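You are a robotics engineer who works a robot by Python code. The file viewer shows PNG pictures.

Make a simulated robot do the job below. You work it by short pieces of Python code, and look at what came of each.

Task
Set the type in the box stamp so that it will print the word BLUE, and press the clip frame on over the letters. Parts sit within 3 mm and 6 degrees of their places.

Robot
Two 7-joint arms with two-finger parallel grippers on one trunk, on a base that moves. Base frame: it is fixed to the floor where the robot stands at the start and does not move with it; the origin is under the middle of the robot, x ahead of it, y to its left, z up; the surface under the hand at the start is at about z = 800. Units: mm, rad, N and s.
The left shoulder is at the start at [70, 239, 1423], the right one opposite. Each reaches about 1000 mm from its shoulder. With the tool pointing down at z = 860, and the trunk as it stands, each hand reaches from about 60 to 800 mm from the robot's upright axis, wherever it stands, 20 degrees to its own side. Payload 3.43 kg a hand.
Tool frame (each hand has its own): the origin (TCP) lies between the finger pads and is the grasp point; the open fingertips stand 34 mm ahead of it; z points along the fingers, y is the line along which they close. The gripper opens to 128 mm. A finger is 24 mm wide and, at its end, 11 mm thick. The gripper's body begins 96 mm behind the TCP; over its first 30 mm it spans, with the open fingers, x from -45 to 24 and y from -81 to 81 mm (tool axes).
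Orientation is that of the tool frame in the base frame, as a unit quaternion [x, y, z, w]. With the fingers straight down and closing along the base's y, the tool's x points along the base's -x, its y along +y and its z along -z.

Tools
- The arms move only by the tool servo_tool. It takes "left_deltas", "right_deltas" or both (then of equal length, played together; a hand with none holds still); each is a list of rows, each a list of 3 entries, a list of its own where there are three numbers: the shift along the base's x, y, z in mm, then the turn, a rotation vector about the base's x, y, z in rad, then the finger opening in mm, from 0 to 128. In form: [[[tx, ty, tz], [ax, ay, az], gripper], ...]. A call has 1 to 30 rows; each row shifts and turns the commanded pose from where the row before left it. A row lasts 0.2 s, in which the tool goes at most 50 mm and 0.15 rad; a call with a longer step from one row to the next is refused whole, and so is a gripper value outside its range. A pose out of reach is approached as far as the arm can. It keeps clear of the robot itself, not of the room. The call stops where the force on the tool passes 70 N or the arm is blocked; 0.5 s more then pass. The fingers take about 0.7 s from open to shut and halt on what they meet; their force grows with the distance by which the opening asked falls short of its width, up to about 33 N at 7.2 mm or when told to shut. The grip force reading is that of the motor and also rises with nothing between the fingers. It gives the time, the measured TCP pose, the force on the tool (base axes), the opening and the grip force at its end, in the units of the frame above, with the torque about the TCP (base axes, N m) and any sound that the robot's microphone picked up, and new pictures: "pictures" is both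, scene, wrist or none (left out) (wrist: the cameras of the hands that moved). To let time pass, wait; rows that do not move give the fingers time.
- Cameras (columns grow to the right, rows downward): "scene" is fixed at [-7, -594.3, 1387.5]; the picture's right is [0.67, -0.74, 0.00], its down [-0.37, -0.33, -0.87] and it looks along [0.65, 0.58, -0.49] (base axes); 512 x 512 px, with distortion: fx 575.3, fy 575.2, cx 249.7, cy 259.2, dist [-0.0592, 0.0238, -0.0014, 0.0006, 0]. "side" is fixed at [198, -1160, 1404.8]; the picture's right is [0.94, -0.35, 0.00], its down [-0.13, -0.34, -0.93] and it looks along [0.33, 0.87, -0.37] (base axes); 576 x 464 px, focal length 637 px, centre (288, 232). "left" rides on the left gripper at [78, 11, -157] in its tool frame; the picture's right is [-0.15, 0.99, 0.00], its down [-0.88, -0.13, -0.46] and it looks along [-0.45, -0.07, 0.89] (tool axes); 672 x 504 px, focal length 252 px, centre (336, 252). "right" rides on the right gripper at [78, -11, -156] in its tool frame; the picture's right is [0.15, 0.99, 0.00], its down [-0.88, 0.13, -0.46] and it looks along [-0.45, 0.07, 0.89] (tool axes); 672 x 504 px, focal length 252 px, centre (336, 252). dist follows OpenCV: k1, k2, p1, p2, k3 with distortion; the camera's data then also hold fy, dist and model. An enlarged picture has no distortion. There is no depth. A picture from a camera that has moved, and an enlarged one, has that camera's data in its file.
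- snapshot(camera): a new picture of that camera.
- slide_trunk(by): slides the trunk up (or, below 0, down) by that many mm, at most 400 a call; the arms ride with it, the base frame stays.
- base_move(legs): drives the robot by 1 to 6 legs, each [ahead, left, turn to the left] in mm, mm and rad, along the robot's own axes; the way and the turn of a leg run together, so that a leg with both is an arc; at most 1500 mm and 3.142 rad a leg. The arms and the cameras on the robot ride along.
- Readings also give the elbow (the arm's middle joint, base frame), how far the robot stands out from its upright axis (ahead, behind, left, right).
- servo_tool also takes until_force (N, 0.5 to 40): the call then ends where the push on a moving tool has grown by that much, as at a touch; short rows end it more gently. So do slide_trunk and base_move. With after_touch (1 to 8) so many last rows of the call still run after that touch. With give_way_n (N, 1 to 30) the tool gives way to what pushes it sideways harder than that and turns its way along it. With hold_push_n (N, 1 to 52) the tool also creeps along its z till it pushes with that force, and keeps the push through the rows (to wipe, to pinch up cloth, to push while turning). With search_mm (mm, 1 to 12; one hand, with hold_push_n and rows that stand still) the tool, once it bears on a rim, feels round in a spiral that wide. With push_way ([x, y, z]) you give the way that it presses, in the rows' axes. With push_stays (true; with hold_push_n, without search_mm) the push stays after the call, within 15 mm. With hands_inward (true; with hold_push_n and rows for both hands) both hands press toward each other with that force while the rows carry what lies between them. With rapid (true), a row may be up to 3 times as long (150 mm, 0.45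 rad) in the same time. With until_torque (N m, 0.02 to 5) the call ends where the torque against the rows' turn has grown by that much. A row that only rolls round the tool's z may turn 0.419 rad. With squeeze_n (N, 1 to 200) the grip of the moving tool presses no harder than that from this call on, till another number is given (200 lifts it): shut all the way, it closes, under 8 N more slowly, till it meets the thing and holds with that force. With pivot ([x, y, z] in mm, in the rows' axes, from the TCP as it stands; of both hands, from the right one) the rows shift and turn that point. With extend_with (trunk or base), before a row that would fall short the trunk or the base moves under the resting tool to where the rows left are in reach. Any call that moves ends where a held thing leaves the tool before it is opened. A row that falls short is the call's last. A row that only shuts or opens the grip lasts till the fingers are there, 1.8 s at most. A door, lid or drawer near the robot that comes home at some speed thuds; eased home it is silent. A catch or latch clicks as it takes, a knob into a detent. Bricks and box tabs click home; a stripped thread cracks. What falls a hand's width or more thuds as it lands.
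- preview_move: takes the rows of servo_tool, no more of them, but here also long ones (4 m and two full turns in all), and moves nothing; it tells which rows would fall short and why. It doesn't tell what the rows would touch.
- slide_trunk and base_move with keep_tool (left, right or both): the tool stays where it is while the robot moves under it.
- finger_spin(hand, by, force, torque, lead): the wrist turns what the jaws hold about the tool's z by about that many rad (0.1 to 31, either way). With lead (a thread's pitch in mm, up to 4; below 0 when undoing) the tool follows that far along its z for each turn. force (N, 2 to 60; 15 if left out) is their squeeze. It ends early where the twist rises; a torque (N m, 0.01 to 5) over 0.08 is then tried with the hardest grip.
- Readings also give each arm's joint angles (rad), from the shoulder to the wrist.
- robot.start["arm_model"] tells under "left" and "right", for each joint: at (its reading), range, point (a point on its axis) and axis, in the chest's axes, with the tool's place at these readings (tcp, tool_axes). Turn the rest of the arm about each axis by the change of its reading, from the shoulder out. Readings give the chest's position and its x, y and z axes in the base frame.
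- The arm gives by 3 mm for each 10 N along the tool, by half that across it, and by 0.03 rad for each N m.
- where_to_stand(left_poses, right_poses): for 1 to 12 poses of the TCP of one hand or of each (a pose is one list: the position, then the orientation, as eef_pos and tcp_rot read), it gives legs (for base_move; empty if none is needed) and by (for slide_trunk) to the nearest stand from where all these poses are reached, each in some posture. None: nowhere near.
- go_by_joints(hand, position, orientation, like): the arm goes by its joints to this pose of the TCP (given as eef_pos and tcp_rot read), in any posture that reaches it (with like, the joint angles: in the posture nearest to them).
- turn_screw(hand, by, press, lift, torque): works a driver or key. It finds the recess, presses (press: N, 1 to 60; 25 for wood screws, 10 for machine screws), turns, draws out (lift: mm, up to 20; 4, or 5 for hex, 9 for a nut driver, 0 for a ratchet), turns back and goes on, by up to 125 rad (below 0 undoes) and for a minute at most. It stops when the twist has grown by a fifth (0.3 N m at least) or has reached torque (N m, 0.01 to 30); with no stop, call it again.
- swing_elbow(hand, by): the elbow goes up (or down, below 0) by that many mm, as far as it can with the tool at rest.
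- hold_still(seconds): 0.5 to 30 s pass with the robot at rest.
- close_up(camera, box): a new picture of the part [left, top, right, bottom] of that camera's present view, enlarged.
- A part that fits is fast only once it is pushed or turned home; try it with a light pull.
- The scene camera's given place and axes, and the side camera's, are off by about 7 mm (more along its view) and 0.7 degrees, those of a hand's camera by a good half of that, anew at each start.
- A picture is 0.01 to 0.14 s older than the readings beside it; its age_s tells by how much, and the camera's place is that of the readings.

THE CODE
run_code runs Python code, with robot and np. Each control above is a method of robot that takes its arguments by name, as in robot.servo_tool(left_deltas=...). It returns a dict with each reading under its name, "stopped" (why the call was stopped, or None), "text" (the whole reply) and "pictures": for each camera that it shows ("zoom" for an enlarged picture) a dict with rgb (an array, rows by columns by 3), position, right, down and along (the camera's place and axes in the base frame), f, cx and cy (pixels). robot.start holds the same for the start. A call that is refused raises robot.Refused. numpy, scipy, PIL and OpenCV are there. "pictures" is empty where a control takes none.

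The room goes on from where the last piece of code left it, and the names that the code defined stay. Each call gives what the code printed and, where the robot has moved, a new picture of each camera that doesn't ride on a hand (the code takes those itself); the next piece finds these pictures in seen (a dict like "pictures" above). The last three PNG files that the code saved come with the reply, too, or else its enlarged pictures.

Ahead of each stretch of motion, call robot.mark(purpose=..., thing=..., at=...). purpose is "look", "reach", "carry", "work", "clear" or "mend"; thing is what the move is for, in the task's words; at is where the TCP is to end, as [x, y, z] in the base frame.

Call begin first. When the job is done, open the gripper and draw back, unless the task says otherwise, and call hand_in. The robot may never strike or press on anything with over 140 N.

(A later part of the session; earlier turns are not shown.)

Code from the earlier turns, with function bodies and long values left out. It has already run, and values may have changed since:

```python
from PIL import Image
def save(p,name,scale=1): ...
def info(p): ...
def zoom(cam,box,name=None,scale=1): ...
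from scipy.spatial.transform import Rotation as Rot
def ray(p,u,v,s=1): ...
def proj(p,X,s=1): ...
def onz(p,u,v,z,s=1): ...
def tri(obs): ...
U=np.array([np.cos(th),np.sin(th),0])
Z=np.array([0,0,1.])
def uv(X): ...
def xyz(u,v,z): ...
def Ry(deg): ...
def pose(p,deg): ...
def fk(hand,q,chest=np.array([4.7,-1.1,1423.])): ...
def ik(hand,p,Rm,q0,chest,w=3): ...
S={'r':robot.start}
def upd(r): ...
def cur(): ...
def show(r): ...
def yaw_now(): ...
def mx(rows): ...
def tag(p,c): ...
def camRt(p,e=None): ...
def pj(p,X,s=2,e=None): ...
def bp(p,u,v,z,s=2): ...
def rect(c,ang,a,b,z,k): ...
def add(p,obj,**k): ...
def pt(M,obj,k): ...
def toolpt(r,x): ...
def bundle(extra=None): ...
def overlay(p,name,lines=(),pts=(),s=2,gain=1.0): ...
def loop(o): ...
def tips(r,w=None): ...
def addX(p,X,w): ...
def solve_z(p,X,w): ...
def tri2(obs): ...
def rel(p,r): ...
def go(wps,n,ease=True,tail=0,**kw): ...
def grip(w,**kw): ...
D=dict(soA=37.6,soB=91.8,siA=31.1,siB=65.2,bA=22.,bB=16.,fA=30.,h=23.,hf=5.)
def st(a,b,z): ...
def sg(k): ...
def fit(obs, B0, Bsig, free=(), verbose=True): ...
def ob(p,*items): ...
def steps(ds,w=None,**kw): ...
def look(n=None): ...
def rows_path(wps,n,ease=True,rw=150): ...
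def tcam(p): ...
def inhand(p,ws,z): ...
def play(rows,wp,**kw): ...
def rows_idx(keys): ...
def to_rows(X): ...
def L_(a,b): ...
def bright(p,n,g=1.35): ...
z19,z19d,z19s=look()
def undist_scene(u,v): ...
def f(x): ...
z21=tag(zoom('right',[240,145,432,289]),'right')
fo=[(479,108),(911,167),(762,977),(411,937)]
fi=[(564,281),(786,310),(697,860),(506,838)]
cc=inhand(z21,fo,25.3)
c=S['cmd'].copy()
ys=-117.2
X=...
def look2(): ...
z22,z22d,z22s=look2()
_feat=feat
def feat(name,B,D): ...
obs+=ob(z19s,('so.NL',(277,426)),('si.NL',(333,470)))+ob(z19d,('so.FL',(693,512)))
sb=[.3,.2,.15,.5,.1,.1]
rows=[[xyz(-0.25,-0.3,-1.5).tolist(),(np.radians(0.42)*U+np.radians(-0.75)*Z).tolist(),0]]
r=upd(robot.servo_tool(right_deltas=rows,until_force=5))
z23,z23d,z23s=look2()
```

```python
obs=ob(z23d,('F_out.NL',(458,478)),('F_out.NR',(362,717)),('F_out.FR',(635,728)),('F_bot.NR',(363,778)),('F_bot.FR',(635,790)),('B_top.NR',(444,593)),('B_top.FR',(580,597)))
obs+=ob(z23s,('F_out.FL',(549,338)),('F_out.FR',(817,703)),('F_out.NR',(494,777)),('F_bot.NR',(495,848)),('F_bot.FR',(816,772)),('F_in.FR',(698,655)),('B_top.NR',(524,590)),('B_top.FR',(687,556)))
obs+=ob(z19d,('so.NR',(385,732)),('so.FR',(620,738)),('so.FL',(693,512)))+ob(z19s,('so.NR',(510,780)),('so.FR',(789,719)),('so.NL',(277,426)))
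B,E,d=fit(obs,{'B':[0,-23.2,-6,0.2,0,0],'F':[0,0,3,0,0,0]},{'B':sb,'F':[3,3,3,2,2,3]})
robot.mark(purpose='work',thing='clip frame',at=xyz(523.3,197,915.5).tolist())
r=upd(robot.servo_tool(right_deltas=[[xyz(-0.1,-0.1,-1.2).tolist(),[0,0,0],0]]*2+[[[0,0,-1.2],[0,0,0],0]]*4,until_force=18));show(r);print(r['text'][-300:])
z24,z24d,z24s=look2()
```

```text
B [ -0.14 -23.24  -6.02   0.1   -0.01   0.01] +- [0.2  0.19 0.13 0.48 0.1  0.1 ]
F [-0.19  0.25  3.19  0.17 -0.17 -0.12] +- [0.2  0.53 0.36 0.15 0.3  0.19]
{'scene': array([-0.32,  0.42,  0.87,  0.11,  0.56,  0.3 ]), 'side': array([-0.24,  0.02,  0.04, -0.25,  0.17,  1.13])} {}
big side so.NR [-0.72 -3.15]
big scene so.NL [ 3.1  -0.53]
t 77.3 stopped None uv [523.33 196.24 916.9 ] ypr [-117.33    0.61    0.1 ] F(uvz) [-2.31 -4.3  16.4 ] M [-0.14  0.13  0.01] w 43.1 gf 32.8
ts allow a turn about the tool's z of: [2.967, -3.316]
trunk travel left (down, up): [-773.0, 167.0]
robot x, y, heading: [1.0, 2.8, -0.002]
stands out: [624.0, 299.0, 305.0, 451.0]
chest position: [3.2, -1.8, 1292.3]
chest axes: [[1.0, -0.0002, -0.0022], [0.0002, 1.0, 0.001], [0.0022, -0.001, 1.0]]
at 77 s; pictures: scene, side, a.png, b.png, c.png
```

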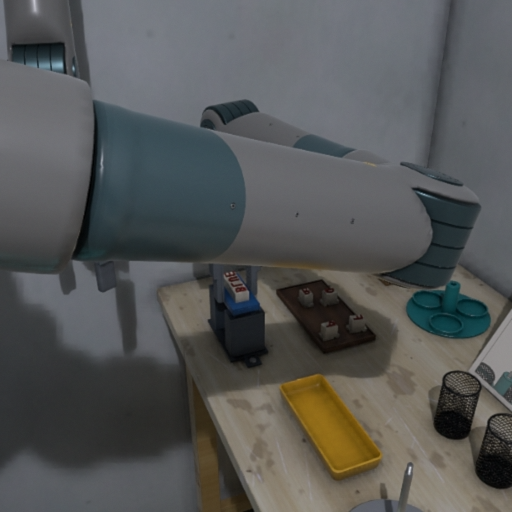

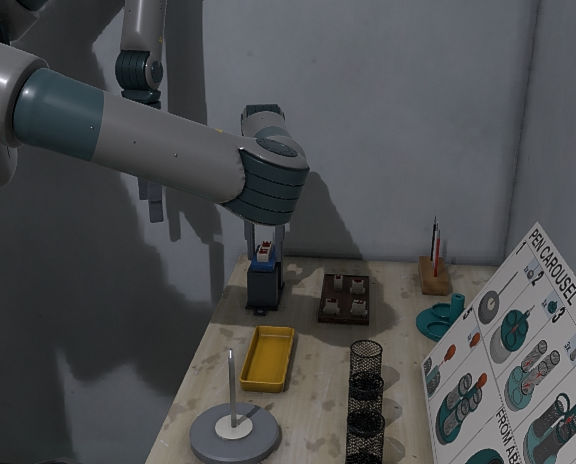

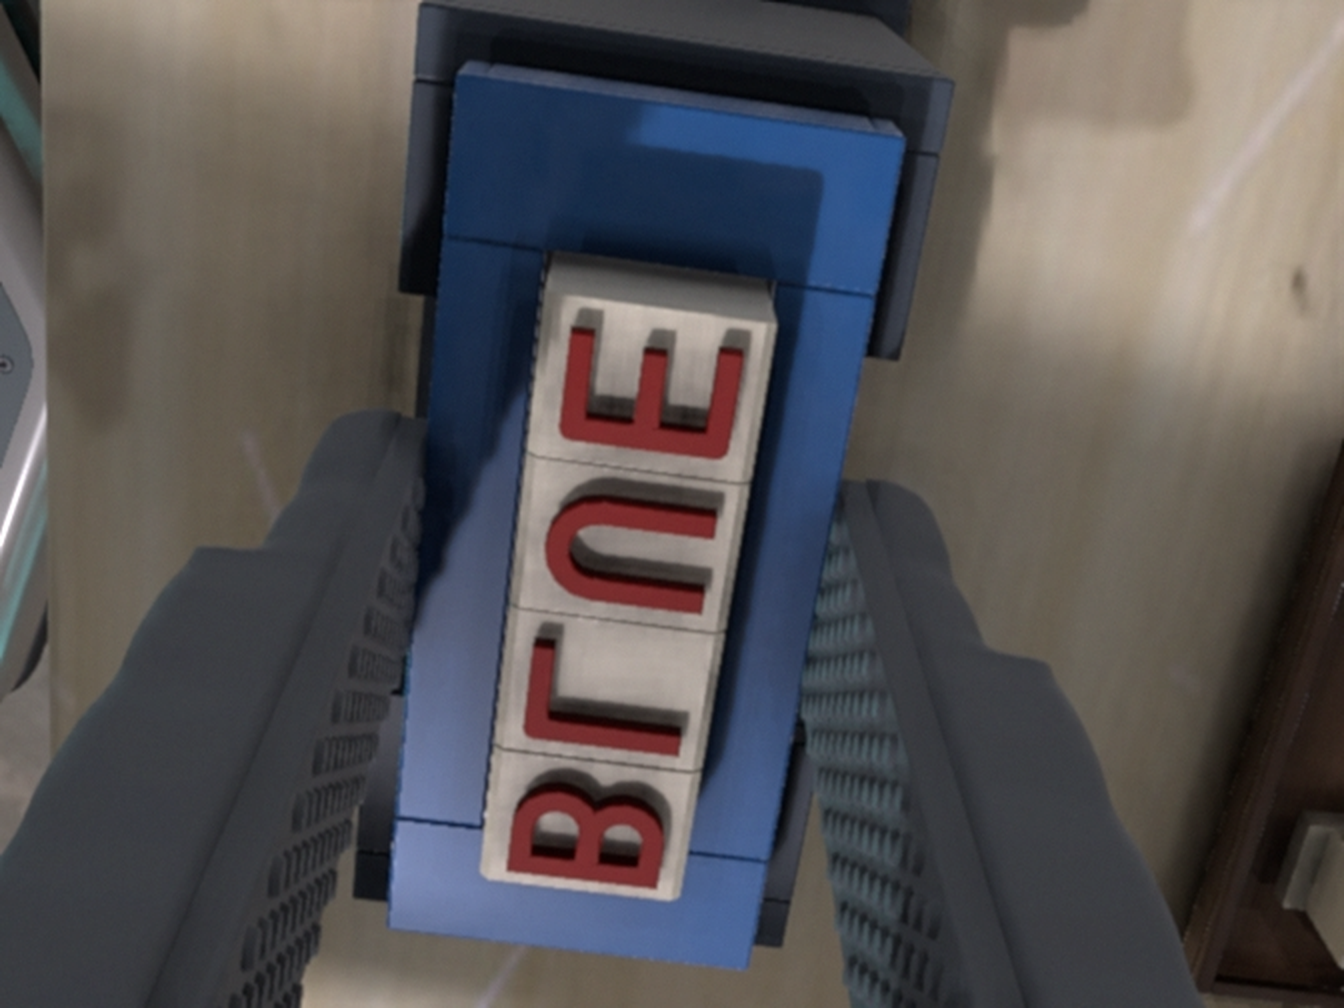

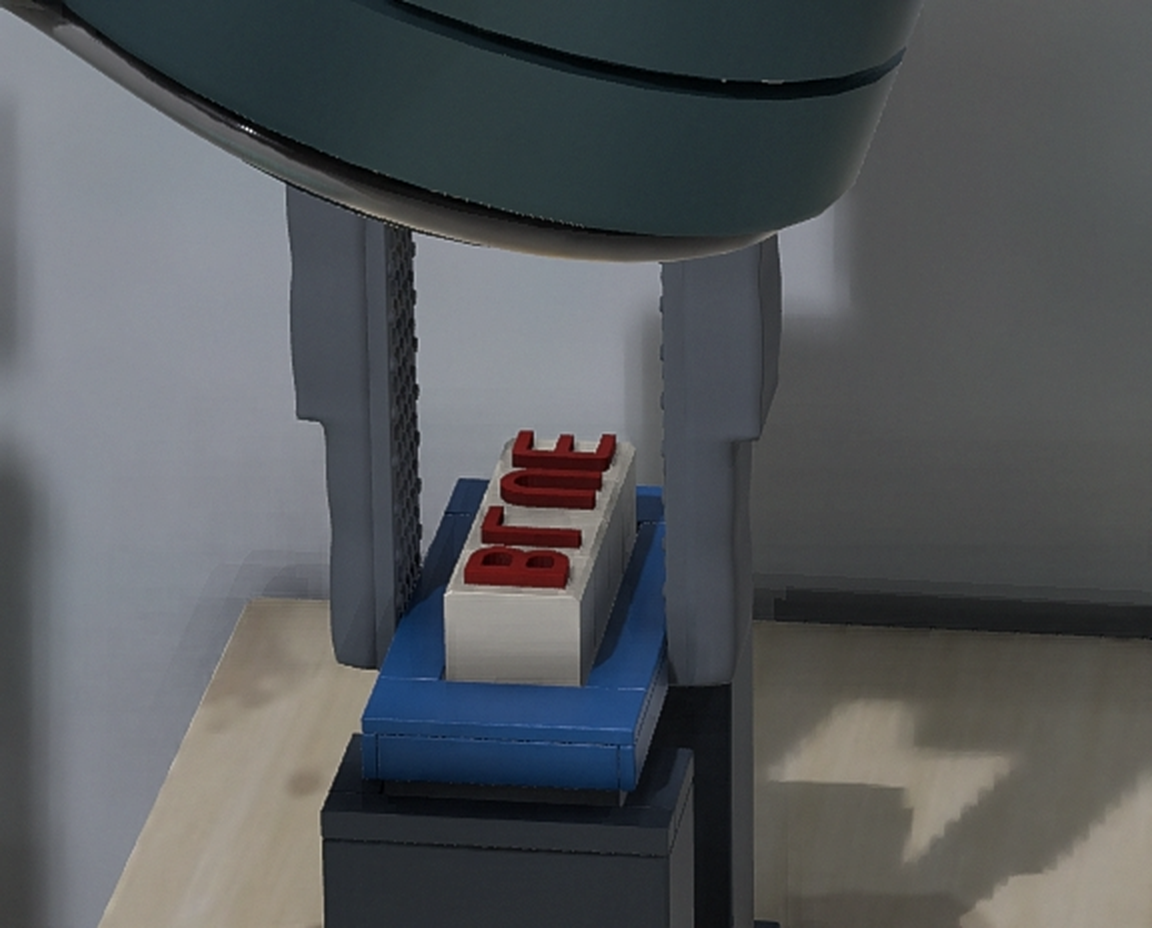

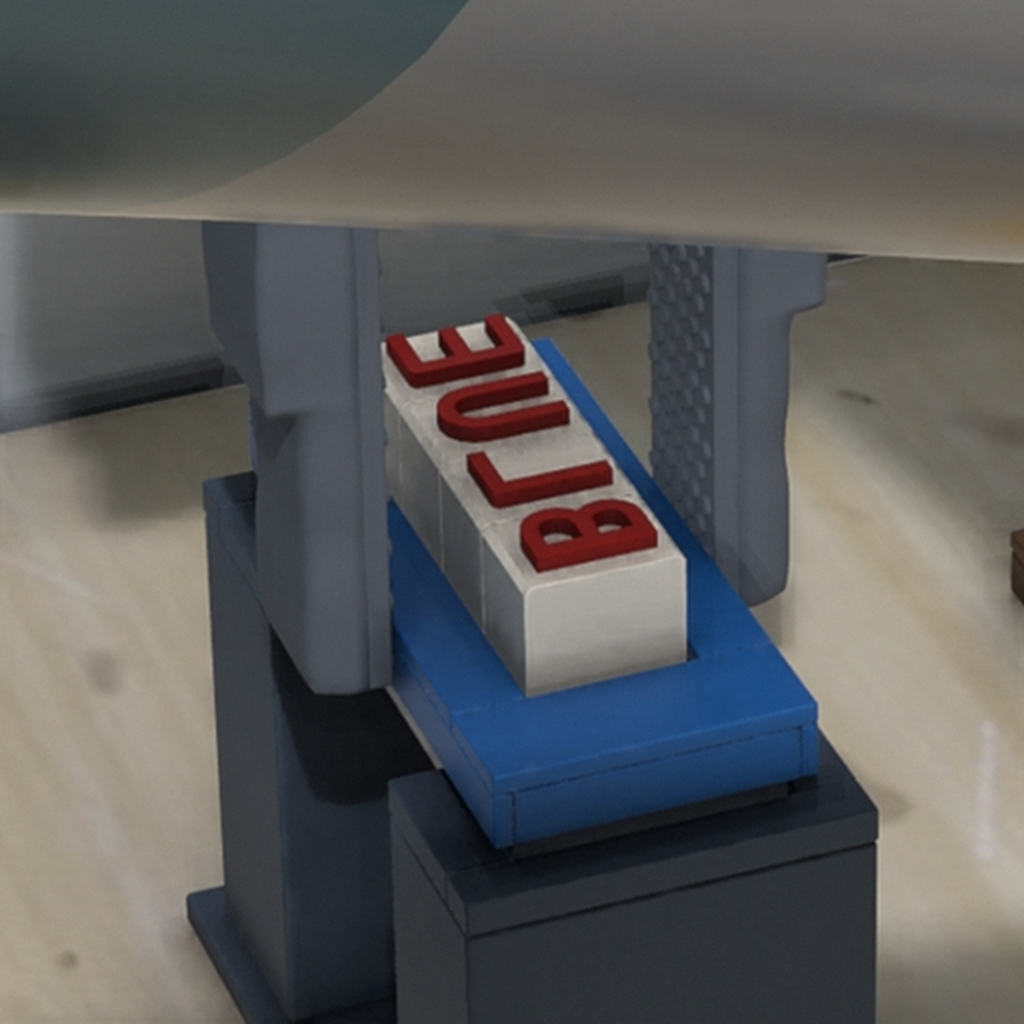

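```python
robot.mark(purpose='clear',thing='clip frame',at=xyz(520,150,1010).tolist())
rows=[[xyz(0,-0.2,2.8).tolist(),[0,0,0],0],[xyz(0,-0.2,2.7).tolist(),[0,0,0],0],[[0,0,0],[0,0,0],66]]
r=upd(robot.servo_tool(right_deltas=rows));show(r);print(r['text'][-120:])
if r['right_width']>58:
    ds=[(0,0,8),(0,0,18),(0,-2,24),(-1,-10,22),(-1,-16,14),(0,-12,6),(0,-5,2)]
    r=upd(robot.servo_tool(right_deltas=[[xyz(*d_).tolist(),[0,0,0],w] for d_,w in zip(ds,(66,66,70,78,86,90,90))]));show(r);print(r['text'][-120:])
a=tag(zoom('right',[270,150,402,249]),'right');bright(a,'a.png')
b=tag(zoom('side',[220,205,316,282]),'side');bright(b,'b.png')
c_=tag(zoom('scene',[192,245,392,400]),'scene');bright(c_,'c.png')
```

```text
t 78.5 stopped None uv [523.56 196.46 913.9 ] ypr [-117.33    0.61    0.1 ] F(uvz) [-0.67 -0.   -0.2 ] M [ 0.   -0.01 -0.01] w 65.9 gf 0.0
chest position: [4.8, -1.0, 1292.0]
chest axes: [[1.0, 0.0001, -0.0037], [-0.0001, 1.0, 0.0007], [0.0037, -0.0007, 1.0]]
t 80.3 stopped None uv [ 522.22  150.53 1006.6 ] ypr [-117.58    0.83   -0.04] F(uvz) [-0.    0.22 -0.3 ] M [ 0.03  0.   -0.03] w 90.3 gf 0.0
chest position: [5.0, -1.3, 1292.0]
chest axes: [[1.0, 0.0001, -0.0039], [-0.0001, 1.0, 0.0009], [0.0039, -0.0009, 1.0]]
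at 80 s; pictures: scene, side, a.png, b.png, c.png
```

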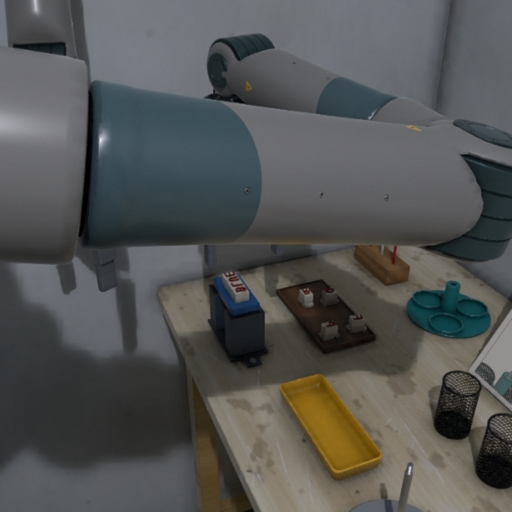

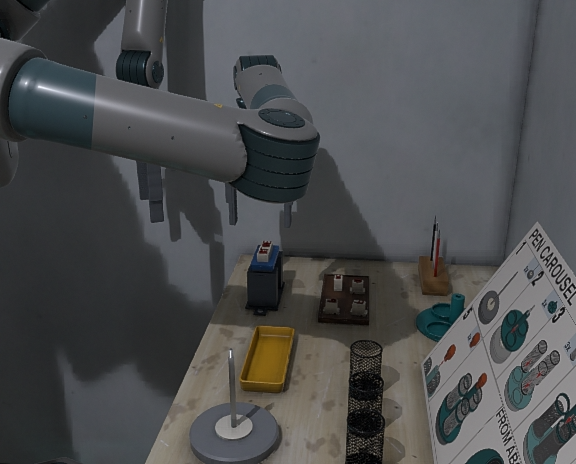

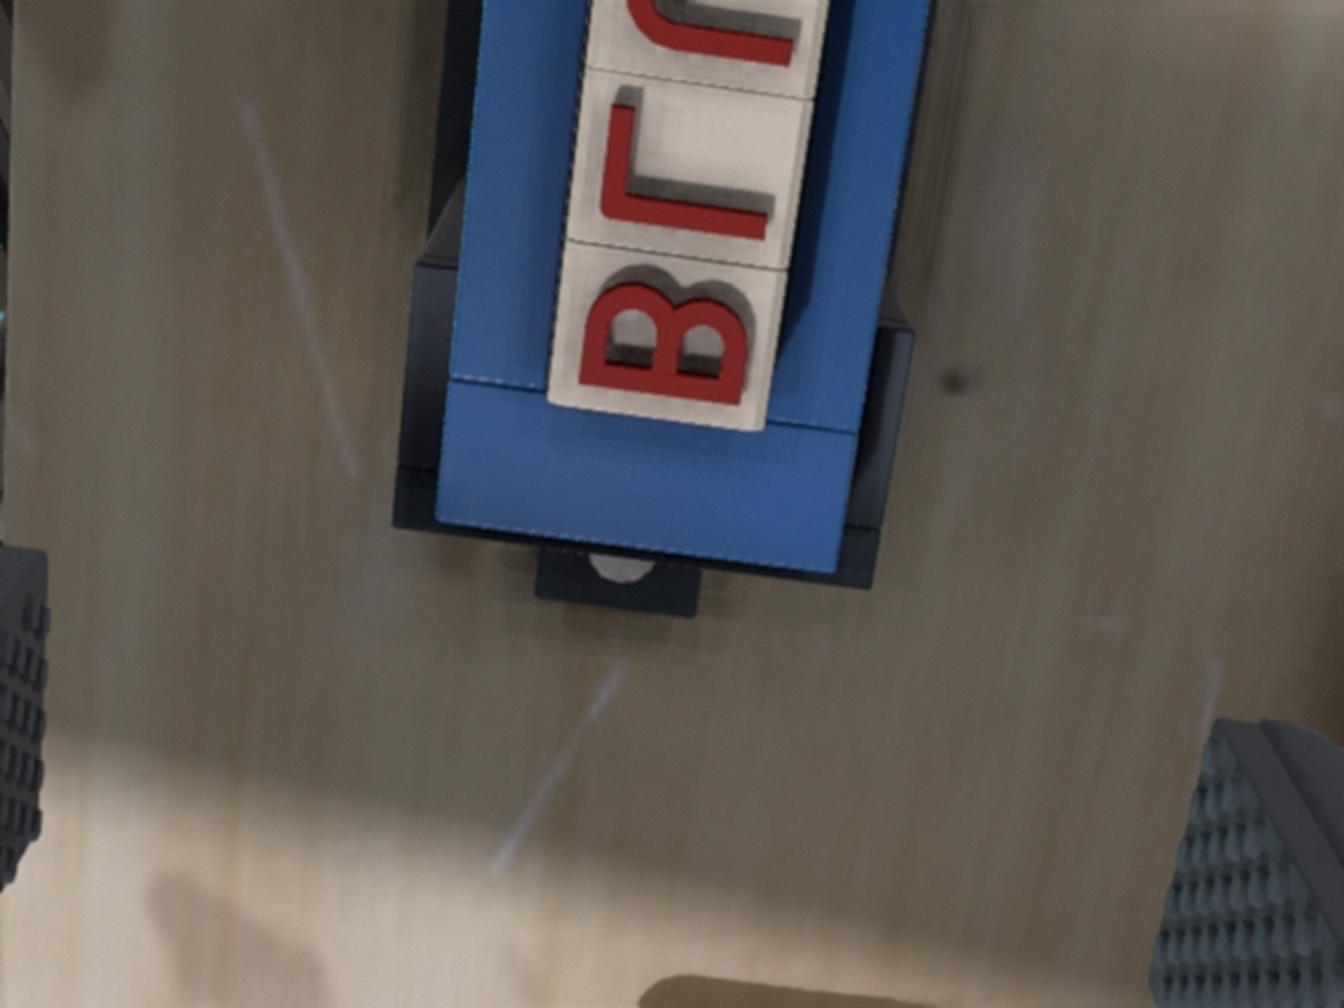

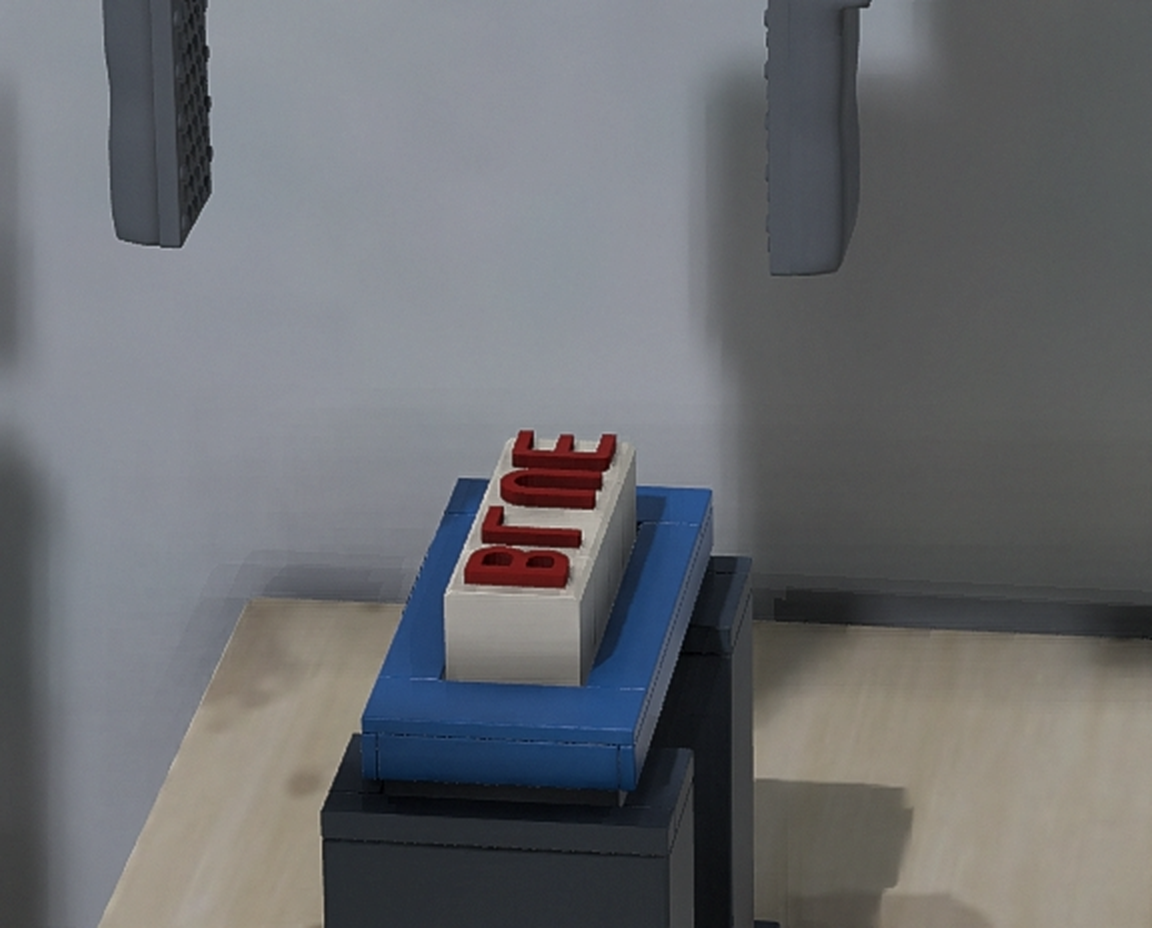

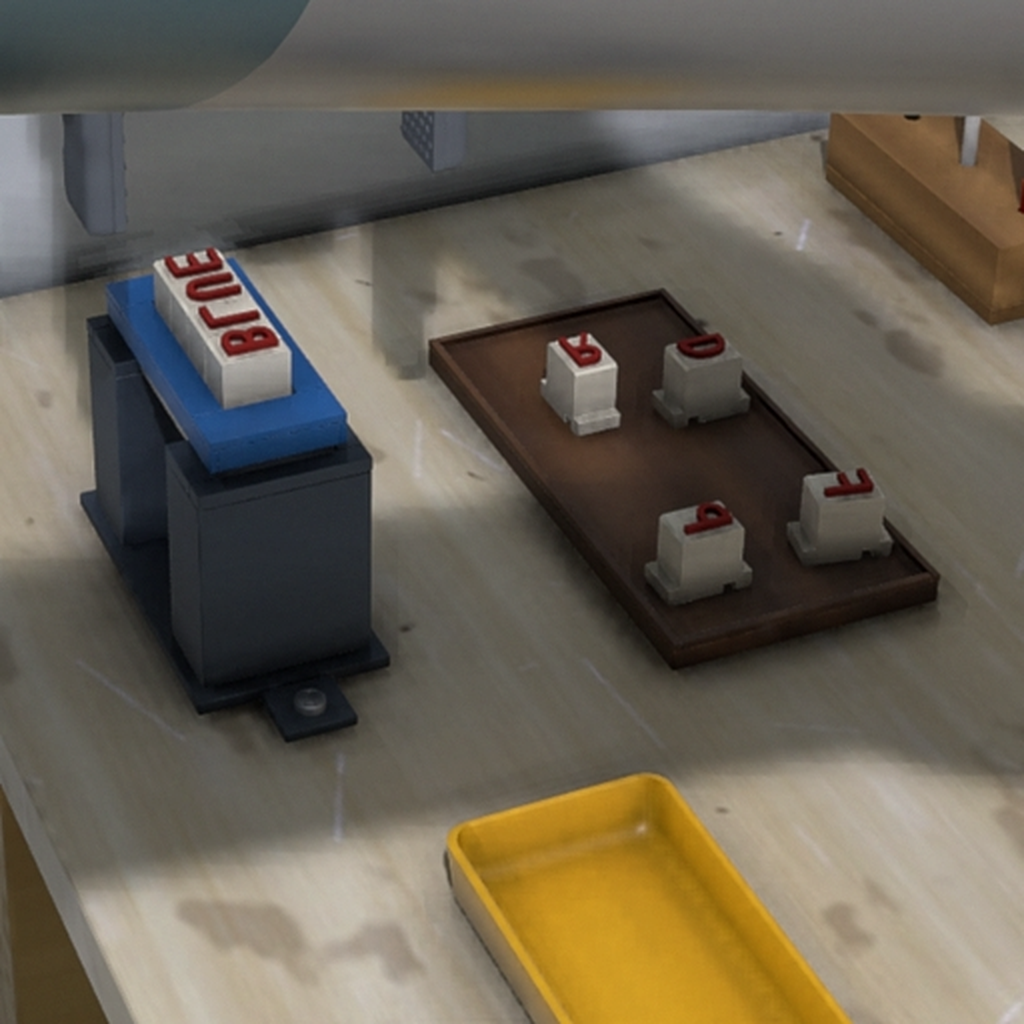

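```python
a=zoom('right',[275,100,407,220])
im=np.rot90(a['rgb'],1)[:,::-1]
Image.fromarray(np.clip(im*1.35,0,255).astype(np.uint8)).save('a.png')
```

```text
at 80 s; pictures: a.png
```

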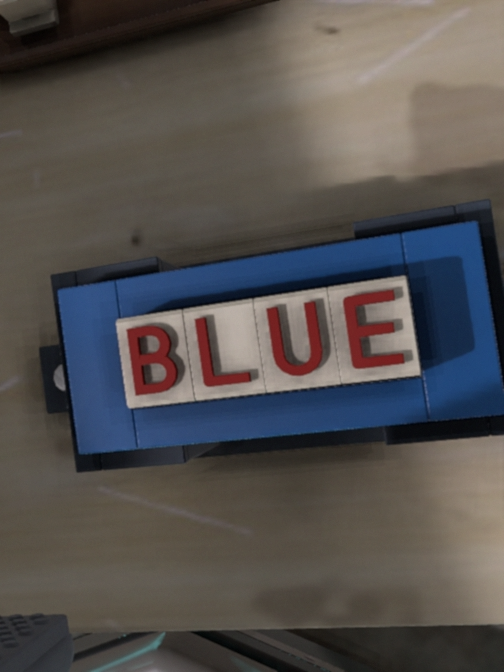

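Request:
hand_in()

```text
Handed in.
```

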